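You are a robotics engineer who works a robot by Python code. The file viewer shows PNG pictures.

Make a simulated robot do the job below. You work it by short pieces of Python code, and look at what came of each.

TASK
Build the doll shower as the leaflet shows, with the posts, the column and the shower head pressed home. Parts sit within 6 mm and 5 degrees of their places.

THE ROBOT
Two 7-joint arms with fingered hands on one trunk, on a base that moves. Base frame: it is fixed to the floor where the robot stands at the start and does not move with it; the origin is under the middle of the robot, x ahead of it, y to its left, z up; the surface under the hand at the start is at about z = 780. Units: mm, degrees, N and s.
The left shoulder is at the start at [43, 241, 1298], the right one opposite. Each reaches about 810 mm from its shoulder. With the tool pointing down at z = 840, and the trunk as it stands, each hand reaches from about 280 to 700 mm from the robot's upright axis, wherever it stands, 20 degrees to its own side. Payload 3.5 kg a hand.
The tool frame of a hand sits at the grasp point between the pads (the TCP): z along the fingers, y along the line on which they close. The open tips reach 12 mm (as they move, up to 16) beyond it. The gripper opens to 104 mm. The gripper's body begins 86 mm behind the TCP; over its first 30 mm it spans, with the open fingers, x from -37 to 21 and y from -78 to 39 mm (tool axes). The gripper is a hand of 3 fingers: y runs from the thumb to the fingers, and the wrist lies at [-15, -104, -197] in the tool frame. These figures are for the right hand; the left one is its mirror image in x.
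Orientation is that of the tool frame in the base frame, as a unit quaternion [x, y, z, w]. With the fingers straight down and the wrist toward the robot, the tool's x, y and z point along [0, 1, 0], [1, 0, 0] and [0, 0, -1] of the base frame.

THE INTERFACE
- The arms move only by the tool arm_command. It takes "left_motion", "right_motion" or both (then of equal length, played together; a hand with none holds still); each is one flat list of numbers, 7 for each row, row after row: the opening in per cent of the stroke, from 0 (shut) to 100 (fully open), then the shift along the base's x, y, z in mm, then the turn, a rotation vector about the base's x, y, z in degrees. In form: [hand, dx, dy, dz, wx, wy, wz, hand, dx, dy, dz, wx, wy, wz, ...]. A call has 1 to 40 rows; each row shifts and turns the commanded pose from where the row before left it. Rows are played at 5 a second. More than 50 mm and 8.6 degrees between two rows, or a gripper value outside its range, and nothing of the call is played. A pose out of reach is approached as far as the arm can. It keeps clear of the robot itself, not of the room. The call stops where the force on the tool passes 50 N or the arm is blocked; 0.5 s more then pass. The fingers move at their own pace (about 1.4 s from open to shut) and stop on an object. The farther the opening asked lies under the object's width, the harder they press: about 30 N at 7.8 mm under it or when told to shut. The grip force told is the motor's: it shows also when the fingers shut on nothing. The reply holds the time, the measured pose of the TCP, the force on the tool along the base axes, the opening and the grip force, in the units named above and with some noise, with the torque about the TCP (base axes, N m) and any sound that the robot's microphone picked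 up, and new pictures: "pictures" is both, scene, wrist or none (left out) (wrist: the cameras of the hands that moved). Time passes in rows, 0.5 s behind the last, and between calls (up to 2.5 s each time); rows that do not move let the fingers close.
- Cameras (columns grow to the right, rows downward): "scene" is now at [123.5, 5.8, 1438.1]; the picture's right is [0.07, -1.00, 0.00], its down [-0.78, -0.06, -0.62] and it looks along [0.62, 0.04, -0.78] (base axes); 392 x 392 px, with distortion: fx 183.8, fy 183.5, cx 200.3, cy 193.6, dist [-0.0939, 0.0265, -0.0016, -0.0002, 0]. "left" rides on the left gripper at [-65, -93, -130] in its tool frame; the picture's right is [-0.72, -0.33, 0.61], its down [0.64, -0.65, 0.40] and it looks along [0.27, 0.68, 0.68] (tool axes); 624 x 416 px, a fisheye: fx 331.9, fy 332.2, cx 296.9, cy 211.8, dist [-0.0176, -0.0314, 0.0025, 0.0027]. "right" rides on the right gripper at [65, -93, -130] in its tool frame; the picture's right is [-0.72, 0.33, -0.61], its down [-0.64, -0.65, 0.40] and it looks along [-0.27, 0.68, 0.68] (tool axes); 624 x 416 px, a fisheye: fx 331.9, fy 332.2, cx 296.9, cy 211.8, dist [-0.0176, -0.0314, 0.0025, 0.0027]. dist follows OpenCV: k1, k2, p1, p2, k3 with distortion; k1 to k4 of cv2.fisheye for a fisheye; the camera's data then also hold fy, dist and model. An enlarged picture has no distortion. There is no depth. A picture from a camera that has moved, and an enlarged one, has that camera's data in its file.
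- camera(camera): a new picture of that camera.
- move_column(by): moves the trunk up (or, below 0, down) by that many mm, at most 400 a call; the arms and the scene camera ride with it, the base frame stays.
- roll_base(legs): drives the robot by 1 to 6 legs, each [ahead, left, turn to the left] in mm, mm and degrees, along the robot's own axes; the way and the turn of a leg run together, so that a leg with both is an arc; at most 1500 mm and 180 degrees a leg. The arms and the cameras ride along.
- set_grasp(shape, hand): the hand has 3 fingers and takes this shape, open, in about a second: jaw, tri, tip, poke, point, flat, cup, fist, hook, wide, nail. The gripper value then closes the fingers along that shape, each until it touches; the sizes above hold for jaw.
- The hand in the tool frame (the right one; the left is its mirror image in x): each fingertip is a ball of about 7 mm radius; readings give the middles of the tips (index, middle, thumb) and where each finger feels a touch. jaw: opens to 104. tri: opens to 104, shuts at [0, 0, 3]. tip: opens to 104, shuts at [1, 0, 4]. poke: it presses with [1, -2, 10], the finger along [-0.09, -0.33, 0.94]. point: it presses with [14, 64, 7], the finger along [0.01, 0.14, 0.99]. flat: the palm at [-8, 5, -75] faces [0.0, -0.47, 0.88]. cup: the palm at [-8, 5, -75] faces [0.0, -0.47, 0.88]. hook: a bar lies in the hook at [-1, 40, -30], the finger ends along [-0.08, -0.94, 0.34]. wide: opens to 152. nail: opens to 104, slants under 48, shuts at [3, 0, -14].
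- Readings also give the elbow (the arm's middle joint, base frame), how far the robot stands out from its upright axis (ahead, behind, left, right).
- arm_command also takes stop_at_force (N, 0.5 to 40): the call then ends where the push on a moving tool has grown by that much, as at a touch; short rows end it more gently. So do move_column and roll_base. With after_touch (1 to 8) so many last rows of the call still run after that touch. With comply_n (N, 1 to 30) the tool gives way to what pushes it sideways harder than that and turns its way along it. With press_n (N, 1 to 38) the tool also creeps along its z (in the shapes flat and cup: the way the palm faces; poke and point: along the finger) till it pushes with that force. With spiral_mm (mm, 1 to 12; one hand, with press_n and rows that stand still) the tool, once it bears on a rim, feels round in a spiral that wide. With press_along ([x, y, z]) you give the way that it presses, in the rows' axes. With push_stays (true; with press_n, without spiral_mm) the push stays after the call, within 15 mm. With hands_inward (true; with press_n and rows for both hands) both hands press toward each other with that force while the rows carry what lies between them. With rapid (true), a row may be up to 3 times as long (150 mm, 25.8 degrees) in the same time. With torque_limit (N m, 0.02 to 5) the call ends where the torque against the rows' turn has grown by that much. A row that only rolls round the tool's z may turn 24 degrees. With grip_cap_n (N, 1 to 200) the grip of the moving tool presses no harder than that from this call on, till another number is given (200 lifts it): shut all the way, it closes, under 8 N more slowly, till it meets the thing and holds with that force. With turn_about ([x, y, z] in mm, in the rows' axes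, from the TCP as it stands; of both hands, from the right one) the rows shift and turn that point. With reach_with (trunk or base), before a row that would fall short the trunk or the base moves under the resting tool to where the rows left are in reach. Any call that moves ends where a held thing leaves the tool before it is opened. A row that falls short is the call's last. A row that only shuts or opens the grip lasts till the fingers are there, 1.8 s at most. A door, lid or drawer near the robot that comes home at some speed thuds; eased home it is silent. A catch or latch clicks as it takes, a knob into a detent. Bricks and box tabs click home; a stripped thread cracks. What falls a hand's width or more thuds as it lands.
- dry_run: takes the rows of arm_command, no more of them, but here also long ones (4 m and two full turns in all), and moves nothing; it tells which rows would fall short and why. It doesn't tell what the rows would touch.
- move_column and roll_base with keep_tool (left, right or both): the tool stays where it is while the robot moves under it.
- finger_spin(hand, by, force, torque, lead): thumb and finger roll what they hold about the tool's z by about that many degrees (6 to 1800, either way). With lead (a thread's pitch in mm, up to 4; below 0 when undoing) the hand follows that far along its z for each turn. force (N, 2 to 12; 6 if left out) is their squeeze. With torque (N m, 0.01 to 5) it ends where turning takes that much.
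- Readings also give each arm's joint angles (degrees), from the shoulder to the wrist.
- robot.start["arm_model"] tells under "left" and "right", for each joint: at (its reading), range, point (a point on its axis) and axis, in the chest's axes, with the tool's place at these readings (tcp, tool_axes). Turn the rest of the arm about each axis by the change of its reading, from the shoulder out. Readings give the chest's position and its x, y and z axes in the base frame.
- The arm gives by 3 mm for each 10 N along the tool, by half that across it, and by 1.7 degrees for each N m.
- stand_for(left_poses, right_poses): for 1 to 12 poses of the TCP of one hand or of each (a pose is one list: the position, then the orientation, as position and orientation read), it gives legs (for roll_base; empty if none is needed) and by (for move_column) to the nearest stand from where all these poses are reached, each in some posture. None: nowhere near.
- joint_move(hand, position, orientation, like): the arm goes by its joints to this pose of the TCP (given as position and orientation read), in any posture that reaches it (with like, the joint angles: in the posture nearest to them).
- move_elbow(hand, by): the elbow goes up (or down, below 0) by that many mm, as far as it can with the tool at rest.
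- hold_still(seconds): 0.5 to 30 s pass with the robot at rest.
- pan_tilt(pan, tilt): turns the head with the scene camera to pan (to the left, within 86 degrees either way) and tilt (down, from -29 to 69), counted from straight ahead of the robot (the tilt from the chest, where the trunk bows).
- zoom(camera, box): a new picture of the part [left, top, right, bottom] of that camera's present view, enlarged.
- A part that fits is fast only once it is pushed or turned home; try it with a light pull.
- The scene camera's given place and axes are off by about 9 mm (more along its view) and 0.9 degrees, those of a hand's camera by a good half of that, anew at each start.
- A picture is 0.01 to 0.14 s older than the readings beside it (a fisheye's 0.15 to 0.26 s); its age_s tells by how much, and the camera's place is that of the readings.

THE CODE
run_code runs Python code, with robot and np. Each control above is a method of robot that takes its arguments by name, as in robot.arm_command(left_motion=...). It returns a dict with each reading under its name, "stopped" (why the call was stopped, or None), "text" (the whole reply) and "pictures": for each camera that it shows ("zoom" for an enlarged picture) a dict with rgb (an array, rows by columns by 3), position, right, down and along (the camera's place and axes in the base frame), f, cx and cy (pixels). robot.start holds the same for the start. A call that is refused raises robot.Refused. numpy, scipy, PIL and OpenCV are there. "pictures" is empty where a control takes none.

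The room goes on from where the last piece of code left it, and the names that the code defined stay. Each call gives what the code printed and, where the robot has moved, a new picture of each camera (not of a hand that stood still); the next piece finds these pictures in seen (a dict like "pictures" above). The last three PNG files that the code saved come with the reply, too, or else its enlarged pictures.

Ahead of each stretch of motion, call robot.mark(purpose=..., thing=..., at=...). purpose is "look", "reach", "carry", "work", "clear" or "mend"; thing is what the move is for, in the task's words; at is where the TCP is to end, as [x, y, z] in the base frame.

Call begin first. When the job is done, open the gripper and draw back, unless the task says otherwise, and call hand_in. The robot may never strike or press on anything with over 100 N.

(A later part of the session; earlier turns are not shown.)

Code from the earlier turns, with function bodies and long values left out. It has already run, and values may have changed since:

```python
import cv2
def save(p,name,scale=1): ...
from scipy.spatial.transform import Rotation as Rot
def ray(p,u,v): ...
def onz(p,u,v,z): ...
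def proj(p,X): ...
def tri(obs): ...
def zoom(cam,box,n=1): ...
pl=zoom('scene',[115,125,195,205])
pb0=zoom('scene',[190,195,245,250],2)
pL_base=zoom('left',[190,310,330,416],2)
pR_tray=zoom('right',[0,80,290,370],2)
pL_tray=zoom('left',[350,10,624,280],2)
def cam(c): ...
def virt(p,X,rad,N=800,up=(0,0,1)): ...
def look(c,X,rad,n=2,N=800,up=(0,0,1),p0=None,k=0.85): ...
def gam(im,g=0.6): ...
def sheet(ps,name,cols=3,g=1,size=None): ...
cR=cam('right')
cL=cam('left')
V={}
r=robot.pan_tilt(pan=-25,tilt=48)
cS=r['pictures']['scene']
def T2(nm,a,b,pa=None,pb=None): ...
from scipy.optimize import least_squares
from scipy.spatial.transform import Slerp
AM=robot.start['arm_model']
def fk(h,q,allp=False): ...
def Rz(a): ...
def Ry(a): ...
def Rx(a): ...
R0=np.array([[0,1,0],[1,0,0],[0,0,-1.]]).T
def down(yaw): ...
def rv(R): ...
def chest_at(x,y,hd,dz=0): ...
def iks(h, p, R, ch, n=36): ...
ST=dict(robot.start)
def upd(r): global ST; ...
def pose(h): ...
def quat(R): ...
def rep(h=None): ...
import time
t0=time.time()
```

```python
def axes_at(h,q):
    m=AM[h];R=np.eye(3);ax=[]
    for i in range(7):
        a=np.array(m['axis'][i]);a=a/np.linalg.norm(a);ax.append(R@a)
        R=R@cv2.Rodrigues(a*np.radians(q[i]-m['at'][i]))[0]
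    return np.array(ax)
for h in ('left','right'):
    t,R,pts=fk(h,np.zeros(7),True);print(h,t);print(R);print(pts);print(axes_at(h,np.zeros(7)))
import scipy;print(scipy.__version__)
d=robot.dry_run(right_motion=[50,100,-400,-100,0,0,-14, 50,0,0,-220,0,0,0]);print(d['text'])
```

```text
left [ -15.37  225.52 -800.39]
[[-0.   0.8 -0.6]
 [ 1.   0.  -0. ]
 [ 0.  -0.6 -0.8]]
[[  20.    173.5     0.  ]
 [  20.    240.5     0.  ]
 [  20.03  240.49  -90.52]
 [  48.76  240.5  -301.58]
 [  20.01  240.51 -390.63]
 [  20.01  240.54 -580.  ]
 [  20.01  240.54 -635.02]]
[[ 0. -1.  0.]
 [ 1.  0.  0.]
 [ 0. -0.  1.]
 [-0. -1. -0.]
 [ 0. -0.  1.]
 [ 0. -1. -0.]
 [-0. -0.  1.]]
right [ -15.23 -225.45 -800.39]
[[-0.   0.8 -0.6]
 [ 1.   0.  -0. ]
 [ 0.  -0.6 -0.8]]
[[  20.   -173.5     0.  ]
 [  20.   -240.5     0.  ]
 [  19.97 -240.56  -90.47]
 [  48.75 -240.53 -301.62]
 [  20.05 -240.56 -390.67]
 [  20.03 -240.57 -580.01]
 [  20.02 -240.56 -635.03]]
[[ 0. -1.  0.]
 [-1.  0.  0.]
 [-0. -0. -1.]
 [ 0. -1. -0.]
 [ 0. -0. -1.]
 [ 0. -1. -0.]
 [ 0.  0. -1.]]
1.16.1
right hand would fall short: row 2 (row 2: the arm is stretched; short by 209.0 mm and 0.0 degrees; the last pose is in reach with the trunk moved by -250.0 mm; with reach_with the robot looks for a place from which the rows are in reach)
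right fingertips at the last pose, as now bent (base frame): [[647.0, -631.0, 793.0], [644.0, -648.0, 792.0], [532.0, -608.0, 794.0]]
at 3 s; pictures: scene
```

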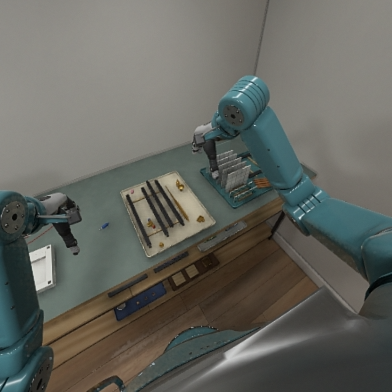

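```python
import warnings;warnings.filterwarnings('ignore')
Z0={h:fk(h,np.zeros(7),True) for h in ('left','right')}
def ik(h,p,R,ch,n=72):
    c,Rc=ch;pc=Rc.T@(np.array(p,float)-c);Rr=Rc.T@R;rg=np.array(AM[h]['range']);s=1 if h=='left' else -1
    t0,Rt0,pt=Z0[h];S=pt[1];E=pt[3]-S;W=pt[5]-S
    Rall=Rr@Rt0.T;w=pc-Rall@(t0-pt[5])-S;D=np.linalg.norm(w)
    a=np.linalg.norm(E);b=np.linalg.norm(W-E)
    if D>a+b-0.5 or D<150: return None
    q4=np.degrees(np.arccos((D*D-a*a-b*b)/(2*a*b)))+np.degrees(np.arctan2(28.75,301.6)+np.arctan2(28.75,278.4))
    R4=Ry(-q4);w0=E+R4@(W-E)
    Ra=Rot.align_vectors([w],[w0])[0]
    ph=np.linspace(0,2*np.pi,n,endpoint=False)
    Rs=Rot.from_rotvec(np.outer(ph,w/D))*Ra
    e=Rs.as_euler('YXZ',degrees=True)
    Rw=(Rs*Rot.from_matrix(R4)).inv()*Rot.from_matrix(Rall)
    g=Rw.as_euler('ZYZ',degrees=True)
    wr=lambda x:(x+180)%360-180
    Q=[];EL=[]
    for e_ in (e,np.c_[e[:,0]+180,180-e[:,1],e[:,2]+180]):
        for g_ in (g,np.c_[g[:,0]+180,-g[:,1],g[:,2]+180]):
            Q.append(wr(np.c_[-e_[:,0],s*e_[:,1],s*e_[:,2],np.full(n,q4),s*g_[:,0],-g_[:,1],s*g_[:,2]]));EL.append((Rs.apply(E)+S)@Rc.T+c)
    Q=np.vstack(Q);EL=np.vstack(EL);mg=np.minimum(Q-rg[:,0],rg[:,1]-Q).min(1)
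    k=mg>0
    if not k.any(): return None
    return dict(q=Q[k],el=EL[k],mg=mg[k],D=D,w=Rc@(w+S)+c)
def show(h,p,R,ch,tag=''):
    o=ik(h,p,R,ch)
    if o is None: print(tag,'none');return
    for sg in (-1,1):
        k=np.where(np.sign(o['q'][:,5])==sg)[0]
        if len(k):
            i=k[np.argmax(o['mg'][k])];print(tag,'D%.0f'%o['D'],'n',len(k),'mg %.0f'%o['mg'][i],np.round(o['q'][i]),'el',np.round(o['el'][i]))
def chest(): return np.array(ST['chest position'],float),np.array(ST['chest axes'],float).T
show('right',*pose('right'),chest(),'now')
def tool(z,y):
    z=np.array(z,float);z/=np.linalg.norm(z);y=np.array(y,float);y=y-z*(y@z);y/=np.linalg.norm(y);return np.c_[np.cross(y,z),y,z]
for st in [(120,-200,0,-100),(120,-100,0,-150),(120,50,0,-150),(120,200,0,-150),(120,300,0,-150),(120,400,0,-150),(120,300,30,-150),(120,450,0,-100)]:
    ch=chest_at(*st);print('--',st)
    show('right',[590,-625,795],down(-14),ch,'duck')
    show('right',[540,423,800],down(5),ch,'duck in')
    show('right',[484,-45,790],down(30),ch,'plug')
    show('right',[630,-173,787],down(96),ch,'col y+')
    show('right',[630,-173,787],down(-84),ch,'col y-')
```

```text
now D343 n 30 mg 25 [ 117.   53. -116.  119.   63.  -64.   75.] el [ 233. -466. 1366.]
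now D343 n 30 mg 25 [ 117.   53. -116.  119. -117.   64. -105.] el [ 233. -466. 1366.]
-- (120, -200, 0, -100)
duck D421 n 58 mg 45 [ 68.  71. -99.  99.  33. -40.  75.] el [ 271. -717. 1141.]
duck D421 n 39 mg 18 [  36.   69.  -58.   99. -146.   47. -119.] el [ 245. -713. 1096.]
duck in none
plug D459 n 29 mg 19 [ 53.  -4. -90.  87.  16. -74.  66.] el [ 387. -389. 1002.]
plug D459 n 16 mg 14 [  75.   -9. -114.   87. -148.   64.  -90.] el [ 437. -366. 1095.]
col y+ D563 n 31 mg 26 [ 71.   3. -92.  41. 114. -54. -73.] el [ 440. -426. 1080.]
col y+ D563 n 33 mg 26 [ 71.   3. -92.  41. -66.  54. 107.] el [ 440. -426. 1080.]
col y- none
-- (120, -100, 0, -150)
duck D452 n 67 mg 54 [ 63.  80. -84.  90.  58. -34.  43.] el [ 231. -633. 1109.]
duck D452 n 51 mg 38 [  82.   80. -107.   90. -122.   31. -134.] el [ 239. -633. 1124.]
duck in none
plug D369 n 36 mg 31 [  86.    9. -115.  113.   32.  -67.   95.] el [ 459. -362. 1095.]
plug D369 n 21 mg 18 [ 100.    1. -128.  113. -146.   58.  -69.] el [ 463. -321. 1161.]
col y+ D525 n 34 mg 46 [ 77.  23. -92.  63. 115. -57. -70.] el [ 437. -432. 1061.]
col y+ D525 n 33 mg 46 [ 77.  23. -92.  63. -65.  57. 110.] el [ 437. -432. 1061.]
col y- D544 n 19 mg 17 [  85.   -6. -113.   54.   75.  -98.  147.] el [ 453. -281. 1090.]
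col y- D544 n 19 mg 17 [  85.   -6. -113.   54. -105.   98.  -33.] el [ 453. -281. 1090.]
-- (120, 50, 0, -150)
duck D555 n 58 mg 45 [ 32.  53.   6.  47.  56. -58. -27.] el [ 272. -433. 1004.]
duck D555 n 50 mg 36 [ 80.  29. 110.  47. 128.  60. 100.] el [ 402. -361. 1078.]
duck in none
plug D299 n 32 mg 14 [ -2.  -7. -14. 130.   3. -91. -19.] el [ 161. -145.  848.]
plug D299 n 20 mg 8 [  60.   45.  -90.  130. -156.   67. -117.] el [ 355. -385. 1019.]
col y+ D528 n 47 mg 46 [ 72.  39. -82.  62. 116. -69. -84.] el [ 398. -356. 1056.]
col y+ D528 n 50 mg 51 [ 78.  39. -95.  62. -55.  64.  93.] el [ 405. -357. 1076.]
col y- D487 n 21 mg 23 [  92.   18. -121.   78.   74.  -90.  149.] el [ 455. -261. 1125.]
col y- D487 n 21 mg 25 [  92.   18. -121.   78. -106.   90.  -31.] el [ 455. -261. 1125.]
-- (120, 200, 0, -150)
duck none
duck in none
plug D297 n 36 mg 14 [ -2.   6.  12. 130.  30. -94. -29.] el [161. -80. 847.]
plug D297 n 25 mg 14 [  -2.    6.   12.  130. -150.   94.  151.] el [161. -80. 847.]
col y+ D571 n 56 mg 32 [  77.   41.  -95.   34.  132.  -82. -112.] el [ 398. -215. 1074.]
col y+ D571 n 53 mg 32 [  82.   40. -113.   34.  -33.   79.   65.] el [ 403. -212. 1087.]
col y- D473 n 36 mg 29 [  91.   40. -118.   83.   63.  -85.  136.] el [ 408. -215. 1122.]
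col y- D473 n 31 mg 29 [  91.   40. -118.   83. -117.   85.  -44.] el [ 408. -215. 1122.]
-- (120, 300, 0, -150)
duck none
duck in D462 n 27 mg 17 [ 65.  -6. -90.  86.  24. -89.  87.] el [ 421.  119. 1004.]
duck in D462 n 19 mg 16 [  75.   -7. -100.   86. -146.   84.  -84.] el [ 440.  123. 1046.]
plug D335 n 52 mg 23 [  75.   88. -105.  121.   57.  -26.   19.] el [ 197. -241. 1128.]
plug D335 n 44 mg 23 [  -3.   20.   24.  121. -132.   90.  147.] el [154. -56. 868.]
col y+ none
col y- D489 n 54 mg 34 [  88.   50. -113.   77.   58.  -79.  123.] el [ 371. -156. 1114.]
col y- D489 n 50 mg 34 [  88.   50. -113.   77. -122.   79.  -57.] el [ 371. -156. 1114.]
-- (120, 400, 0, -150)
duck none
duck in D395 n 35 mg 33 [  81.   11. -106.  106.   35.  -82.  102.] el [ 453.  130. 1072.]
duck in D395 n 25 mg 26 [  95.    5. -121.  106. -137.   71.  -65.] el [ 464.  159. 1139.]
plug D395 n 61 mg 38 [-28.  66.  19. 106.  84. -48. -30.] el [ 126. -121. 1038.]
plug D395 n 62 mg 38 [-27. 108. -19. 106.  -4.   8.  88.] el [ 228. -130. 1207.]
col y+ none
col y- D525 n 54 mg 43 [ 78.  56. -99.  63.  53. -72. 105.] el [ 346.  -74. 1092.]
col y- D525 n 49 mg 40 [  83.   55. -107.   63. -123.   70.  -73.] el [ 350.  -73. 1102.]
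-- (120, 300, 30, -150)
duck none
duck in D361 n 34 mg 27 [  93.   20. -120.  115.   45.  -86.  132.] el [ 568.  190. 1130.]
duck in D361 n 26 mg 27 [  93.   20. -120.  115. -135.   86.  -48.] el [ 568.  190. 1130.]
plug D302 n 44 mg 15 [-44.   9.  63. 129.  69. -74. -38.] el [130. -55. 942.]
plug D302 n 54 mg 15 [ -44.    9.   63.  129. -111.   74.  142.] el [130. -55. 942.]
col y+ D567 n 37 mg 26 [ -13.   80.   -7.   38.  134.  -89. -128.] el [ 433. -139. 1085.]
col y+ D567 n 39 mg 31 [  53.   86. -102.   38.  -17.   84.   43.] el [ 454. -131. 1112.]
col y- D410 n 94 mg 39 [ 64. 101. -99. 102.  53. -73. 133.] el [ 404. -162. 1158.]
col y- D410 n 79 mg 42 [  10.  103.  -55.  102. -121.   63.  -40.] el [ 435. -141. 1196.]
-- (120, 450, 0, -100)
duck none
duck in D390 n 34 mg 37 [  73.   20. -107.  107.   25.  -77.   99.] el [ 432.  133. 1085.]
duck in D390 n 20 mg 17 [  91.   11. -128.  107. -147.   67.  -62.] el [ 461.  175. 1163.]
plug D452 n 66 mg 52 [-14.  52.  18.  90.  81. -60. -49.] el [ 134.  -34. 1019.]
plug D452 n 62 mg 54 [ 34.  88. -71.  90. -45.  22. 113.] el [ 189.  -91. 1169.]
col y+ none
col y- D566 n 56 mg 37 [ 46.  32.  -2.  39.  -9. -70.  68.] el [ 355.   49. 1029.]
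col y- D566 n 50 mg 37 [  53.   16.   47.   39.  127.   60. -129.] el [ 390.  104. 1029.]
at 3 s; pictures: none, as the robot has not moved
```

```python
S0=robot.start['pictures']['scene']
for a in [(5,245),(100,244),(200,240),(300,237),(365,235)]: print('edge',onz(S0,*a,780))
for a in [(150,143),(250,141)]: print('far',onz(S0,*a,780))
print('floor right wall',onz(S0,330,275,0),onz(S0,362,360,0))
print('base front',onz(S0,200,311,250),onz(S0,200,311,150))
for c in [[610,990],[132,610],[927,806]]: print('leaflet',onz(pl,c[0]/2.5,c[1]/2.5,780))
o,d=ray(pl,835/2.5,342/2.5);print([o+d*t for t in (850,900,950)])
print('leaf top',tri([(pl,835/2.5,342/2.5),(S0,1,157)]))
for a in [(1085,195)]: print(onz(V['tray','s'],*a,790))
save(cS,'a.png',2.5)
save(look('left',[400,-223,1180],170,N=900,p0=cL),'b.png')
save(look('scene',[430,140,1130],150,N=900,p0=cS),'c.png')
```

```text
edge [325.23 802.41 780.  ]
edge [368.47 411.06 780.  ]
edge [417.62  27.72 780.  ]
edge [ 452.64 -366.28  780.  ]
edge [ 473.52 -648.04  780.  ]
far [1006.71  368.03  780.  ]
far [1068.83 -227.35  780.  ]
floor right wall [ 528.39 -969.64   -0.  ] [  30.97 -990.97    0.  ]
base front [222.04  14.36 250.  ] [230.34  15.08 150.  ]
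leaflet [405.21 732.07 780.  ]
leaflet [ 362.66 1161.54  780.  ]
leaflet [592.88 743.68 780.  ]
[array([ 526.43,  698.73, 1069.48]), array([ 551.44,  735.57, 1046.73]), array([ 576.44,  772.41, 1023.99])]
leaf top (array([ 496.09,  655.03, 1095.59]), [1.095948875699124, 1.0959488756996214])
[ 808.39 -356.49  790.  ]
at 3 s; pictures: a.png, b.png, c.png
```

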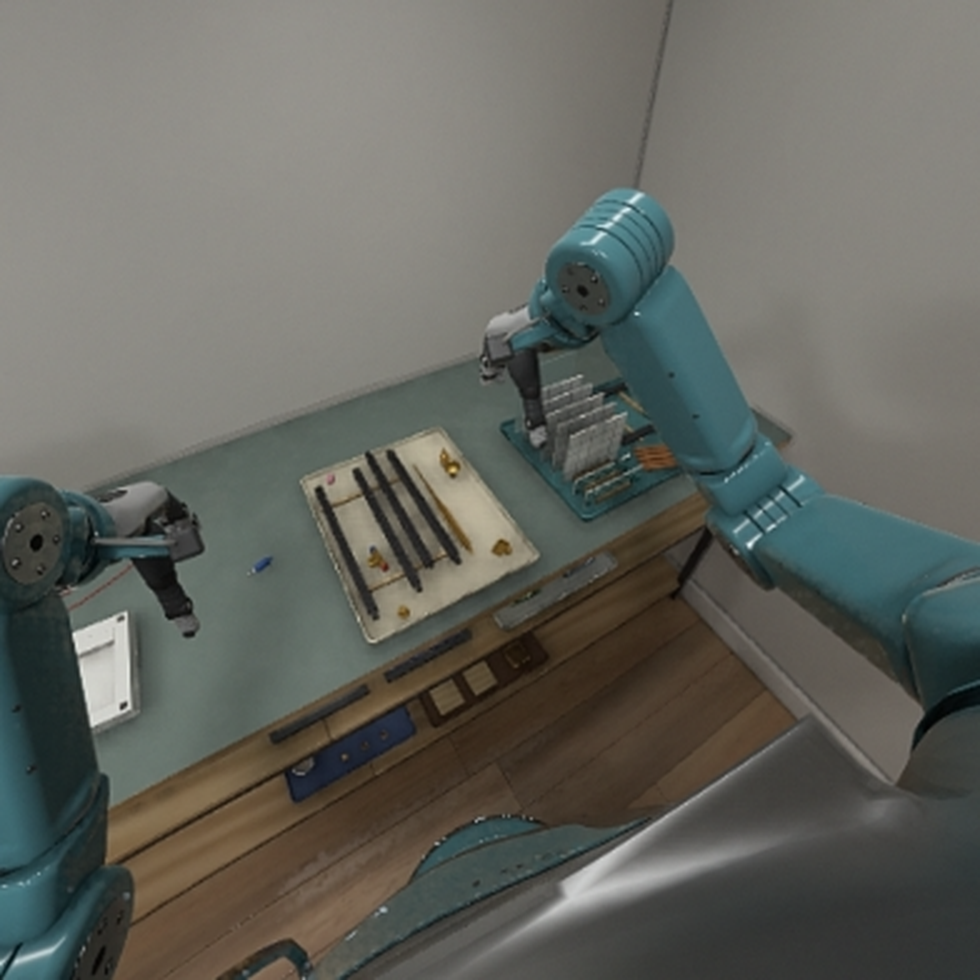

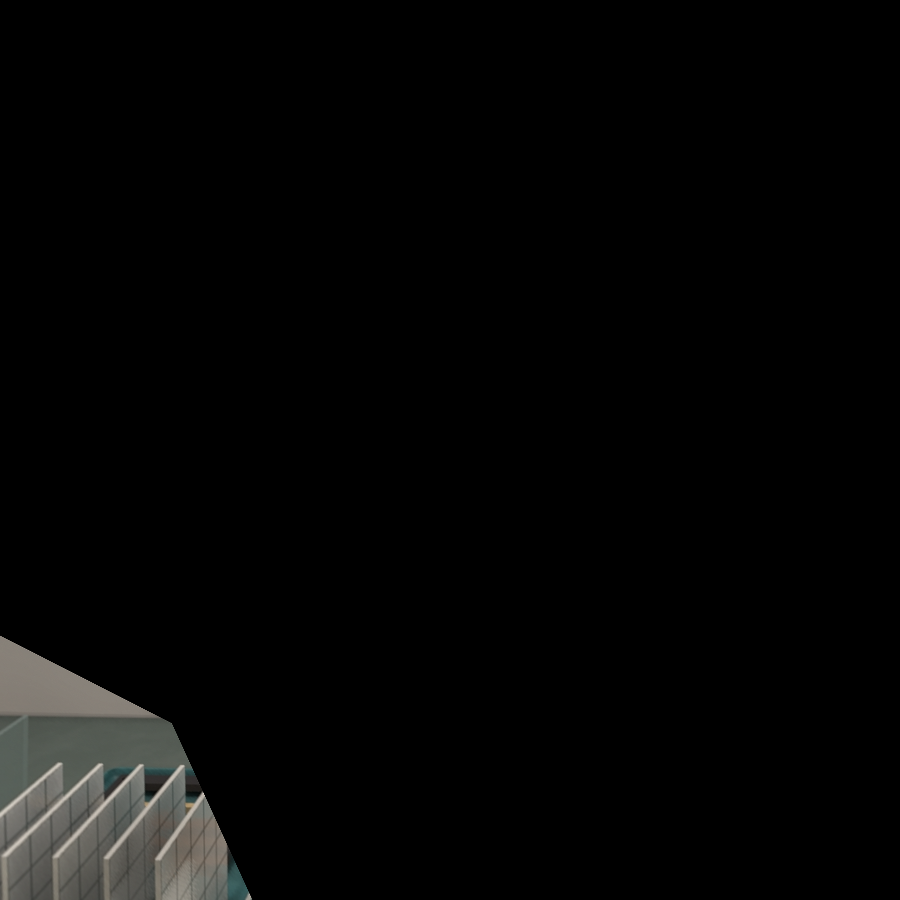

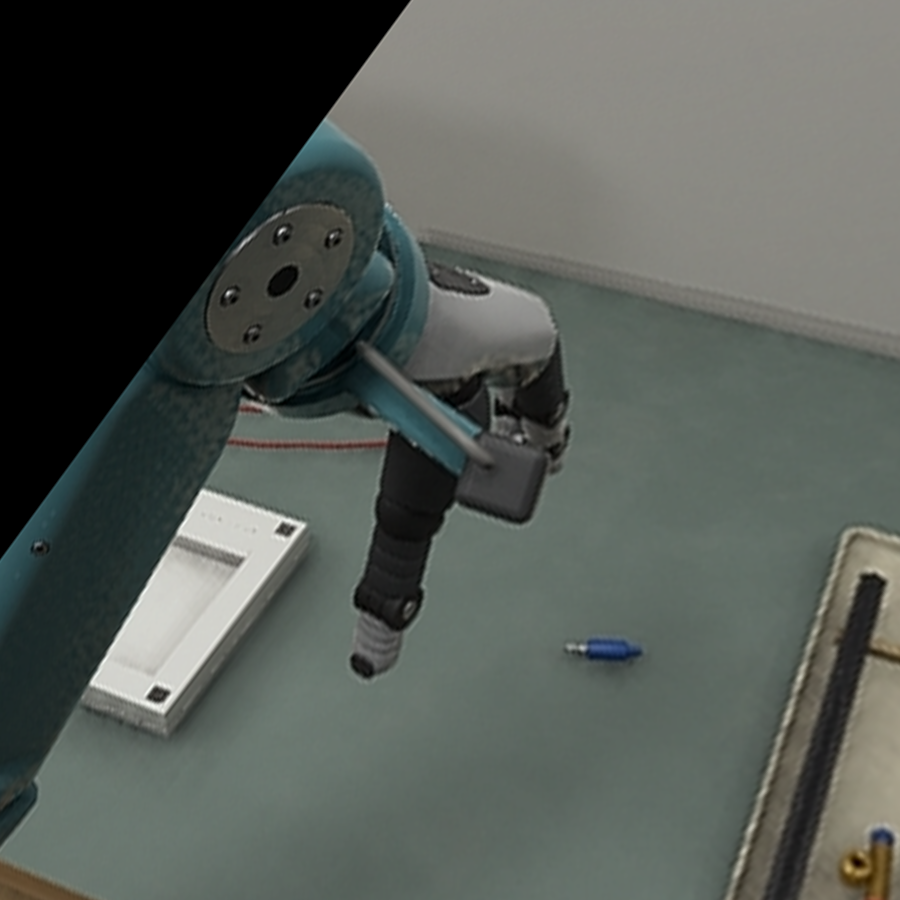

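```python
TY=6.0
def UV(u,v,z=0): return Rz(TY)@np.array([u,v,z],float)
def toUV(p): return Rz(-TY)@np.array(p,float)
OPEN={'left':100.,'right':100.}
def plan(h,wps,v=40,w=8,sm=2.0,n=None,start=None,o0=None):
    p,R=start or pose(h);o=OPEN[h] if o0 is None else o0
    Ps=[p];Qs=[Rot.from_matrix(R).as_quat()];Os=[o];Ts=[0.]
    for wp in wps:
        p1=Ps[-1] if wp[0] is None else np.array(wp[0],float)
        q1=Qs[-1] if len(wp)<2 or wp[1] is None else Rot.from_matrix(wp[1]).as_quat()
        if q1@Qs[-1]<0:q1=-q1
        o1=Os[-1] if len(wp)<3 or wp[2] is None else wp[2]
        vv=wp[3] if len(wp)>3 else v
        ang=np.degrees((Rot.from_quat(q1)*Rot.from_quat(Qs[-1]).inv()).magnitude())
        Ts.append(Ts[-1]+max(np.linalg.norm(p1-Ps[-1])/vv,ang/w,abs(o1-Os[-1])/25,0.05));Ps.append(p1);Qs.append(q1);Os.append(o1)
    Ts=np.array(Ts);Ps=np.array(Ps);sl=Slerp(Ts,Rot.from_quat(Qs));T=Ts[-1]+sm
    N=n or int(np.ceil(T-1e-6));rows=[];pp,Rp=p,Rot.from_matrix(R);tr=[]
    for k in range(1,N+1):
        tt=np.clip(k*T/N-np.linspace(0,sm,9),0,Ts[-1])
        pk=np.array([np.interp(tt,Ts,Ps[:,i]).mean() for i in range(3)]);Rk=sl(tt).mean();ok=float(np.interp(tt,Ts,Os).mean())
        rows.append([min(100,max(0,ok))]+list(pk-pp)+list(np.degrees((Rk*Rp.inv()).as_rotvec())));pp,Rp=pk,Rk;tr.append((pk,Rk.as_matrix()))
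    plan.tr=tr
    return np.array(rows)
def fl(rows): return [round(float(x),3) for x in np.array(rows).ravel()]
def dry(h,rows):
    t=robot.dry_run(**{h+'_motion':fl(rows)})['text'];print('DRY',t.split('\n')[0] if 'short' in t else t[:200]);return t
def play(h,rows,**kw):
    rows=np.array(rows,float)
    for i in range(0,len(rows),40):
        r=upd(robot.arm_command(**{h+'_motion':fl(rows[i:i+40])},**kw));OPEN[h]=float(rows[i:i+40][-1,0])
        if r['stopped']: print('STOPPED:',r['stopped']);break
    return r
def mark(purpose,thing,at): robot.mark(purpose=purpose,thing=thing,at=[round(float(x),1) for x in at])
def go(h,wps,purpose=None,thing=None,v=40,w=8,sm=2.0,check=True,**kw):
    rows=plan(h,wps,v,w,sm)
    if check and len(rows)<=40:
        t=robot.dry_run(**{h+'_motion':fl(rows)})['text']
        if 'would fall short' in t: print(t);raise RuntimeError('falls short')
    if purpose: mark(purpose,thing,plan.tr[-1][0])
    return play(h,rows,**kw)
def legs_to(u,v,hd=TY):
    x,y,h=ST['robot x, y, heading'];d=Rz(-h)@(UV(u,v)-np.array([x,y,0]));return d,hd-h
# left park pose, relative to the robot as it stands now
def camL(p,R): return dict(position=p+R@np.array([-65,-93,-130.]),right=R@np.array([-.7191,-.3265,.6134]),down=R@np.array([.641,-.6527,.404]),along=R@np.array([.2684,.6837,.6786]),f=331.9,fy=332.2,cx=296.9,cy=211.8,dist=cL['dist'],model='fisheye')
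for az,pit,pp in [(-65,20,[350,300,1030]),(-60,25,[350,300,1030]),(-60,30,[340,310,1030])]:
    Rl=Rz(az)@Ry(pit)@tool([1,0,0],[0,1,0]);pp=np.array(pp,float)
    show('left',pp,Rl,chest(),f'{az} {pit}')
    c=camL(pp-[0,0,150],Rl);print('cam',c['position'],'wrist',pp+Rl@[15,-104,-197],'tips',pp+Rl@[0,65,10])
    for vv in (250,350,550):
        print(vv,proj(c,[[524,364-vv,798],[573,364-vv,930],[573,364-vv,1050],[453,435-vv,798],[595,435-vv,1086]]).round().tolist())
rows=plan('left',[(pp,Rl,60)]);print(len(rows));print(dry('left',rows))
```

```text
-65 20 D314 n 43 mg 18 [-25.  12.  36. 126.  84. -56.  20.] el [ -78.  320. 1031.]
-65 20 D314 n 40 mg 18 [  59.   97. -112.  126.   86.   34.   53.] el [  30.  544. 1294.]
cam [223.48 351.26 985.54] wrist [ 175.34  428.47 1083.28] tips [ 412.88  318.95 1026.58]
250 [[406.0, 277.0], [460.0, 178.0], [513.0, 102.0], [368.0, 300.0], [479.0, 41.0]]
350 [[457.0, 299.0], [505.0, 212.0], [553.0, 146.0], [436.0, 326.0], [530.0, 90.0]]
550 [[522.0, 328.0], [561.0, 260.0], [599.0, 209.0], [517.0, 353.0], [590.0, 167.0]]
-60 25 D287 n 42 mg 12 [-27.  10.  35. 132.  73. -55.  27.] el [ -85.  308. 1032.]
-60 25 D287 n 41 mg 12 [ -27.   10.   35.  132. -107.   55. -153.] el [ -85.  308. 1032.]
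cam [224.28 331.75 993.85] wrist [ 167.49  408.11 1099.66] tips [ 410.82  324.65 1025.77]
250 [[431.0, 278.0], [484.0, 175.0], [534.0, 95.0], [388.0, 302.0], [496.0, 33.0]]
350 [[484.0, 301.0], [533.0, 210.0], [578.0, 140.0], [459.0, 328.0], [552.0, 82.0]]
550 [[552.0, 331.0], [591.0, 259.0], [628.0, 205.0], [545.0, 357.0], [617.0, 161.0]]
-60 30 D276 n 49 mg 9 [-27.  10.  38. 135.  69. -60.  29.] el [ -86.  309. 1032.]
-60 30 D276 n 47 mg 9 [ -27.   10.   38.  135. -111.   60. -151.] el [ -86.  309. 1032.]
cam [ 219.42  332.85 1001.29] wrist [ 160.88  412.25 1115.51] tips [ 400.62  335.   1025.  ]
250 [[450.0, 263.0], [496.0, 159.0], [539.0, 77.0], [408.0, 288.0], [498.0, 17.0]]
350 [[503.0, 283.0], [545.0, 190.0], [586.0, 119.0], [479.0, 311.0], [556.0, 62.0]]
550 [[570.0, 310.0], [605.0, 237.0], [639.0, 182.0], [564.0, 336.0], [626.0, 138.0]]
11
DRY every row is in reach
left fingertips at the last pose, as now bent (base frame): [[392.0, 335.0, 1034.0], [389.0, 342.0, 1019.0], [289.0, 279.0, 1029.0]]
every row is in reach
left fingertips at the last pose, as now bent (base frame): [[392.0, 335.0, 1034.0], [389.0, 342.0, 1019.0], [289.0, 279.0, 1029.0]]
at 3 s; pictures: scene
```

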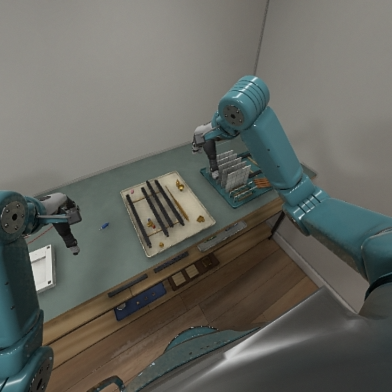

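```python
for p_,c_ in ((pL_base,'left'),(pL_tray,'left'),(pR_tray,'right'),(pb0,'scene'),(pl,'scene'),(S0,'scene')): p_['cam']=c_
V['base0','l']=look('left',[560,425,798],110,N=1000,p0=cL)
Rl=Rz(-68)@Ry(15)@tool([1,0,0],[0,1,0])
wl=[([350,300,1040],Rl,30)];wr_=[([441,-553,1070],down(-20),85)]
n=max(len(plan('left',wl)),len(plan('right',wr_)))
a=plan('left',wl,n=n);b=plan('right',wr_,n=n)
t=robot.dry_run(left_motion=fl(a),right_motion=fl(b))['text'];print(t)
if 'would fall short' not in t:
    mark('reach','duckboard',[590,-625,920])
    upd(robot.arm_command(left_motion=fl(a),right_motion=fl(b)));OPEN.update(left=30,right=85);rep()
    d,th=legs_to(80,-130)
    # the way and the turn run together
    upd(robot.roll_base(legs=[[float(d[0]),float(d[1]),float(th)]]));rep()
```

```text
every row is in reach
left fingertips at the last pose, as now bent (base frame): [[404.0, 318.0, 1045.0], [404.0, 322.0, 1028.0], [295.0, 276.0, 1040.0]]
right fingertips at the last pose, as now bent (base frame): [[497.0, -566.0, 1067.0], [492.0, -583.0, 1066.0], [385.0, -532.0, 1069.0]]
left [ 349.5  300.5 1041.8] z [ 0.37 -0.89 -0.26] y [ 0.93  0.38 -0.  ] w 32.9 gf 0.1 F [1.1, -0.5, -1.0] M [0.02, -0.01, -0.01] q [-23.0, 11.6, 37.4, 123.0, 91.4, -59.8, 17.1] el [-66.5, 317.3, 1025.4]
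right [ 440.  -552.6 1070.2] z [ 0.  0. -1.] y [ 0.94 -0.34  0.  ] w 88.5 gf 0.2 F [-0.1, 0.6, 0.2] M [0.01, 0.01, -0.01] q [8.6, 58.9, 19.6, 100.8, 49.1, -81.9, 17.4] el [84.1, -504.0, 1152.4]
base [1.9, 1.2, -0.1] chest [23.2, 0.6, 1299.2] stopped None
left_fingertips: [[-5.7, 21.1, 3.3], [10.8, 21.1, 2.7], [-1.3, -22.4, 3.1]]
right_fingertips: [[6.2, 51.1, 4.3], [-10.6, 51.0, 4.6], [-0.6, -53.7, 2.7]]
left joints allow a turn about the tool's z of: [180.0, -190.0]
right joints allow a turn about the tool's z of: [150.0, -100.0]
left [ 412.8  218.1 1040.5] z [ 0.46 -0.85 -0.26] y [ 0.88  0.47 -0.  ] w 31.0 gf 0.1 F [0.5, -0.6, -0.9] M [0.01, -0.03, -0.03] q [-23.1, 11.7, 37.4, 123.1, 91.3, -59.8, 17.1] el [-4.5, 191.3, 1029.5]
right [ 593.4 -620.1 1069.1] z [ 0. -0. -1.] y [ 0.97 -0.24  0.  ] w 88.9 gf 0.0 F [-0.1, 0.6, 0.8] M [0.01, -0.01, 0.01] q [8.6, 58.9, 19.5, 100.9, 49.0, -82.0, 17.5] el [233.1, -612.5, 1154.5]
base [96.4, -116.6, 6.0] chest [121.3, -114.1, 1299.1] stopped None
left_fingertips: [[-5.5, 21.7, 4.2], [11.5, 21.8, 3.2], [0.3, -24.2, 2.6]]
right_fingertips: [[6.2, 51.1, 4.3], [-10.6, 51.0, 4.6], [-0.6, -53.7, 2.7]]
at 8 s; pictures: scene, right, left, 133_zoom.png, 134_zoom.png
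```

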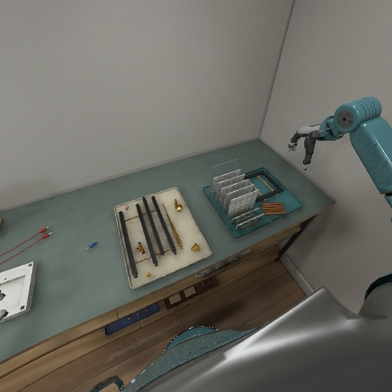

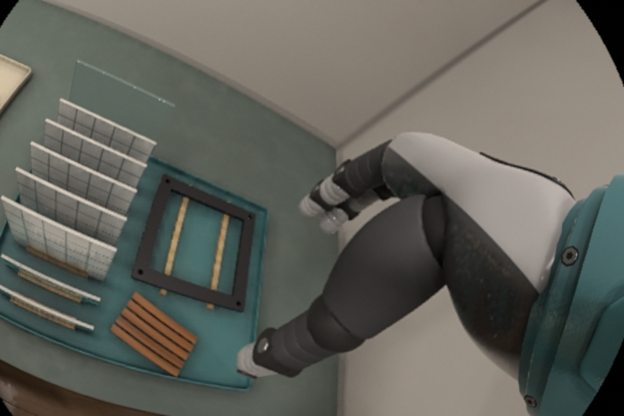

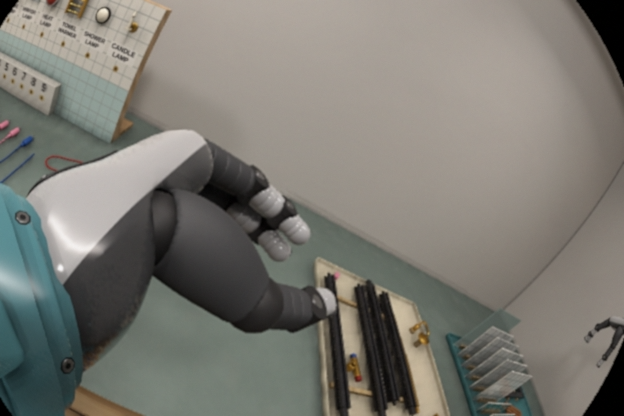

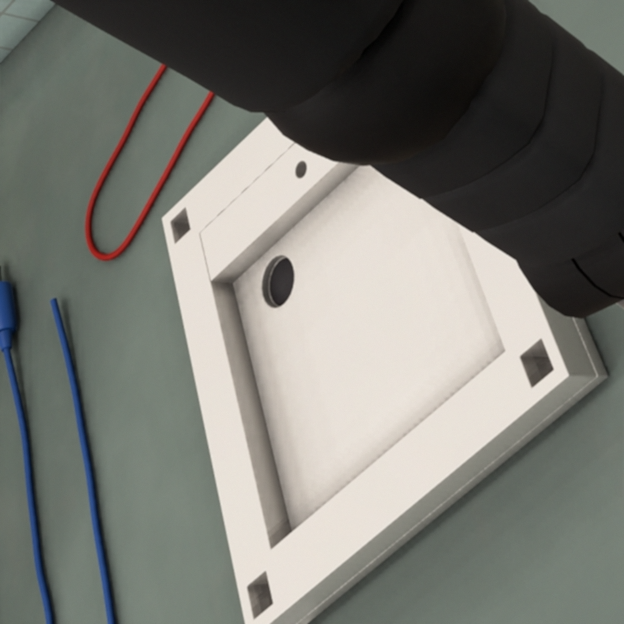

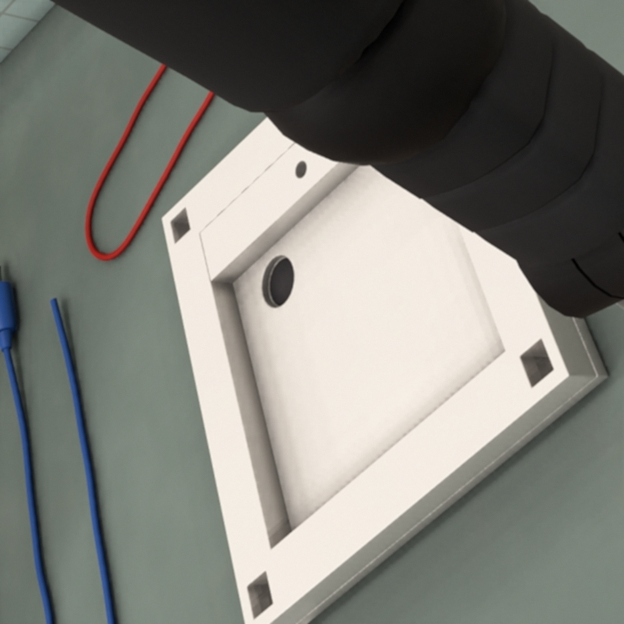

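```python
CAL={c:np.zeros(6) for c in ('left','right','scene')}
def frame_of(p): return np.c_[p['right'],p['down'],p['along']]
def nomframe(p):
    s=p.get('src',p); return p.get('nomR',frame_of(s)),np.array(s['position'],float)
def fixp(p,cal=None):
    c=p.get('cam')
    if c is None or p.get('fixed'): return p
    x=(cal or CAL)[c];Rn,pn=nomframe(p)
    dR=Rn@cv2.Rodrigues(np.radians(x[:3]))[0]@np.linalg.inv(Rn)
    q=dict(p);q['position']=pn+Rn@x[3:];q['fixed']=True
    for k in ('right','down','along'): q[k]=dR@np.array(p[k])
    return q
ray0,proj0=ray,proj
def ray(p,u,v): return ray0(fixp(p),u,v)
def proj(p,X): return proj0(fixp(p),X)
def virt(p,X,rad,N=800,up=(0,0,1)):
    # virtual pinhole view, centred on X under the present calibration; its pose is kept nominal
    s=p.get('src',p);c=p.get('cam');s=dict(s);s['cam']=c
    f_=fixp(s);X=np.array(X,float);o=np.array(f_['position'],float);a=X-o;D=np.linalg.norm(a);a/=D
    r=np.cross(a,up);r/=np.linalg.norm(r);d=np.cross(a,r);f=N/2*D/rad
    uu,vv=np.meshgrid(np.arange(N),np.arange(N));cc=(N-1)/2
    Pp=o+(a+((uu-cc)/f)[...,None]*r+((vv-cc)/f)[...,None]*d)*D
    back=frame_of(s)@np.linalg.inv(frame_of(f_))
    v=dict(position=np.array(s['position'],float),right=back@r,down=back@d,along=back@a,f=f,cx=cc,cy=cc,cam=c,src=s,nomR=frame_of(s))
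    if 'rgb' in s:
        q=proj0(f_,Pp.reshape(-1,3)).reshape(N,N,2).astype(np.float32)
        v['rgb']=cv2.remap(s['rgb'],q[...,0],q[...,1],cv2.INTER_CUBIC)
    v['P']=Pp[[0,0,-1,-1,0,N//2,N//2,-1],[0,-1,0,-1,N//2,0,-1,N//2]]
    return v
def cam(c):
    p=dict(robot.camera(camera=c)['pictures'][c]);p['cam']=c;return p
def look(c,X,rad,n=2,N=800,up=(0,0,1),p0=None,k=0.9):
    p0=dict(p0 or cam(c));p0['cam']=c
    v=virt({a:b for a,b in p0.items() if a!='rgb'},X,rad*k,8,up)
    q=proj(p0,v['P']);lo=q.min(0);hi=q.max(0);ce=(lo+hi)/2;h=max((hi-lo).max()/2*1.15,6)
    Hh,Ww=p0['rgb'].shape[:2]
    box=[max(0,ce[0]-h),max(0,ce[1]-h),min(Ww,ce[0]+h),min(Hh,ce[1]+h)]
    if box[2]-box[0]<8 or box[3]-box[1]<8: z=p0
    else: z=zoom(c,box,n)
    z['cam']=c
    return virt(z,X,rad,N,up)
F=dict(plug=[484.5,-44.8,793],mixh=[590.6,-24.3,795],dishh=[519.8,-240.8,792],soap=[804.5,1.6,792],frNR=[680,-729,793],frFR=[825,-711,793],frNL=[665,-588,793],frFL=[810,-570,793],
 dkFL=[632.3,-578.6,793],dkFR=[607.5,-678.4,793],dkNR=[549.7,-662.2,793],dkNL=[571.5,-565,793],hBL=[629.4,503.1,798],hFL=[486.6,490.9,798],hFR=[498.8,349.3,798],hBR=[641,361.5,798],hC=[614.3,430.4,798])
F={k:np.array(v,float) for k,v in F.items()}
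OBS=[]
def slim(v):
    q={k:x for k,x in v.items() if k not in('rgb','src','P')};q['nomR']=nomframe(v)[0];return q
def addobs(f,v,u,w,wt=1): OBS.append((f,slim(v),u,w,wt))
for f,nm,a,b in [('plug','plug',(251,229),(182,229)),('mixh','mixer',(183,196),(129,232)),('soap','soap',(254,230),(210,183)),('dishh','dish',(330,268),(296,228))]:
    addobs(f,V[nm,'r'],*a);addobs(f,V[nm,'l'],*b)
for f,a in dict(hBL=(247,347),hFL=(365,892),hFR=(772,550),hC=(425,263)).items(): addobs(f,pL_base,(a[0]+.5)/1.6-.5,(a[1]+.5)/1.6-.5)
TL=[]
def tiles(items,name,rad=16,N=300,cols=6,g=.7):
    TL.clear();ims=[]
    for i,(f,src) in enumerate(items):
        X=F[f] if isinstance(f,str) else f
        v=look(src,X,rad,N=N,p0=CP[src]) if isinstance(src,str) else virt(src,X,rad,N)
        TL.append((f,v));im=gam(v['rgb'],g).copy()
        cv2.putText(im,f'{i} {f if isinstance(f,str) else ""} {v["cam"][0]}',(4,16),0,.55,(255,0,255),1,cv2.LINE_AA)
        for t in range(50,N,50):
            for a,b in (((t,0),(t,6)),((0,t),(6,t)),((t,N-6),(t,N)),((N-6,t),(N,t))): cv2.line(im,a,b,(255,255,0),1)
        cv2.circle(im,(N//2,N//2),1,(255,0,0),-1);ims.append(im)
    sheet(ims,name,cols);tiles.g=(N,cols)
def picks(d,wt=1):
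    N,cols=tiles.g
    for x,y in d:
        i=int(y//N)*cols+int(x//N);addobs(TL[i][0],TL[i][1],x%N,y%N,wt)
CP={}
def cams(): CP.update({c:cam(c) for c in ('left','right','scene')})
cams()
it=[(f,'right') for f in ['frNR','frFR','frNL','frFL','dkFL','dkFR','dkNR','dkNL']]+[(f,V['rack','r']) for f in ['frNR','frFR','dkFL','dkFR','dkNR']]
it+=[(f,'left') for f in ['plug','mixh','soap']]+[(f,'scene') for f in ['plug','mixh','soap','dishh','frNR','dkFR','hFR','hBR']]+[(f,V['tray','s']) for f in ['plug','mixh','soap','dishh']]+[(f,pb0) for f in ['hBL','hFL']]
tiles(it,'a.png',rad=20)
V['rack2','r']=look('right',[660,-540,830],230,N=1200,p0=CP['right'],up=(1,0,0));save(gam(V['rack2','r']['rgb'],.7),'b.png')
V['rack2','s']=look('scene',[660,-540,830],230,N=1200,p0=CP['scene']);save(gam(V['rack2','s']['rgb'],.7),'c.png')
```

```text
at 8 s; pictures: a.png, b.png, c.png
```

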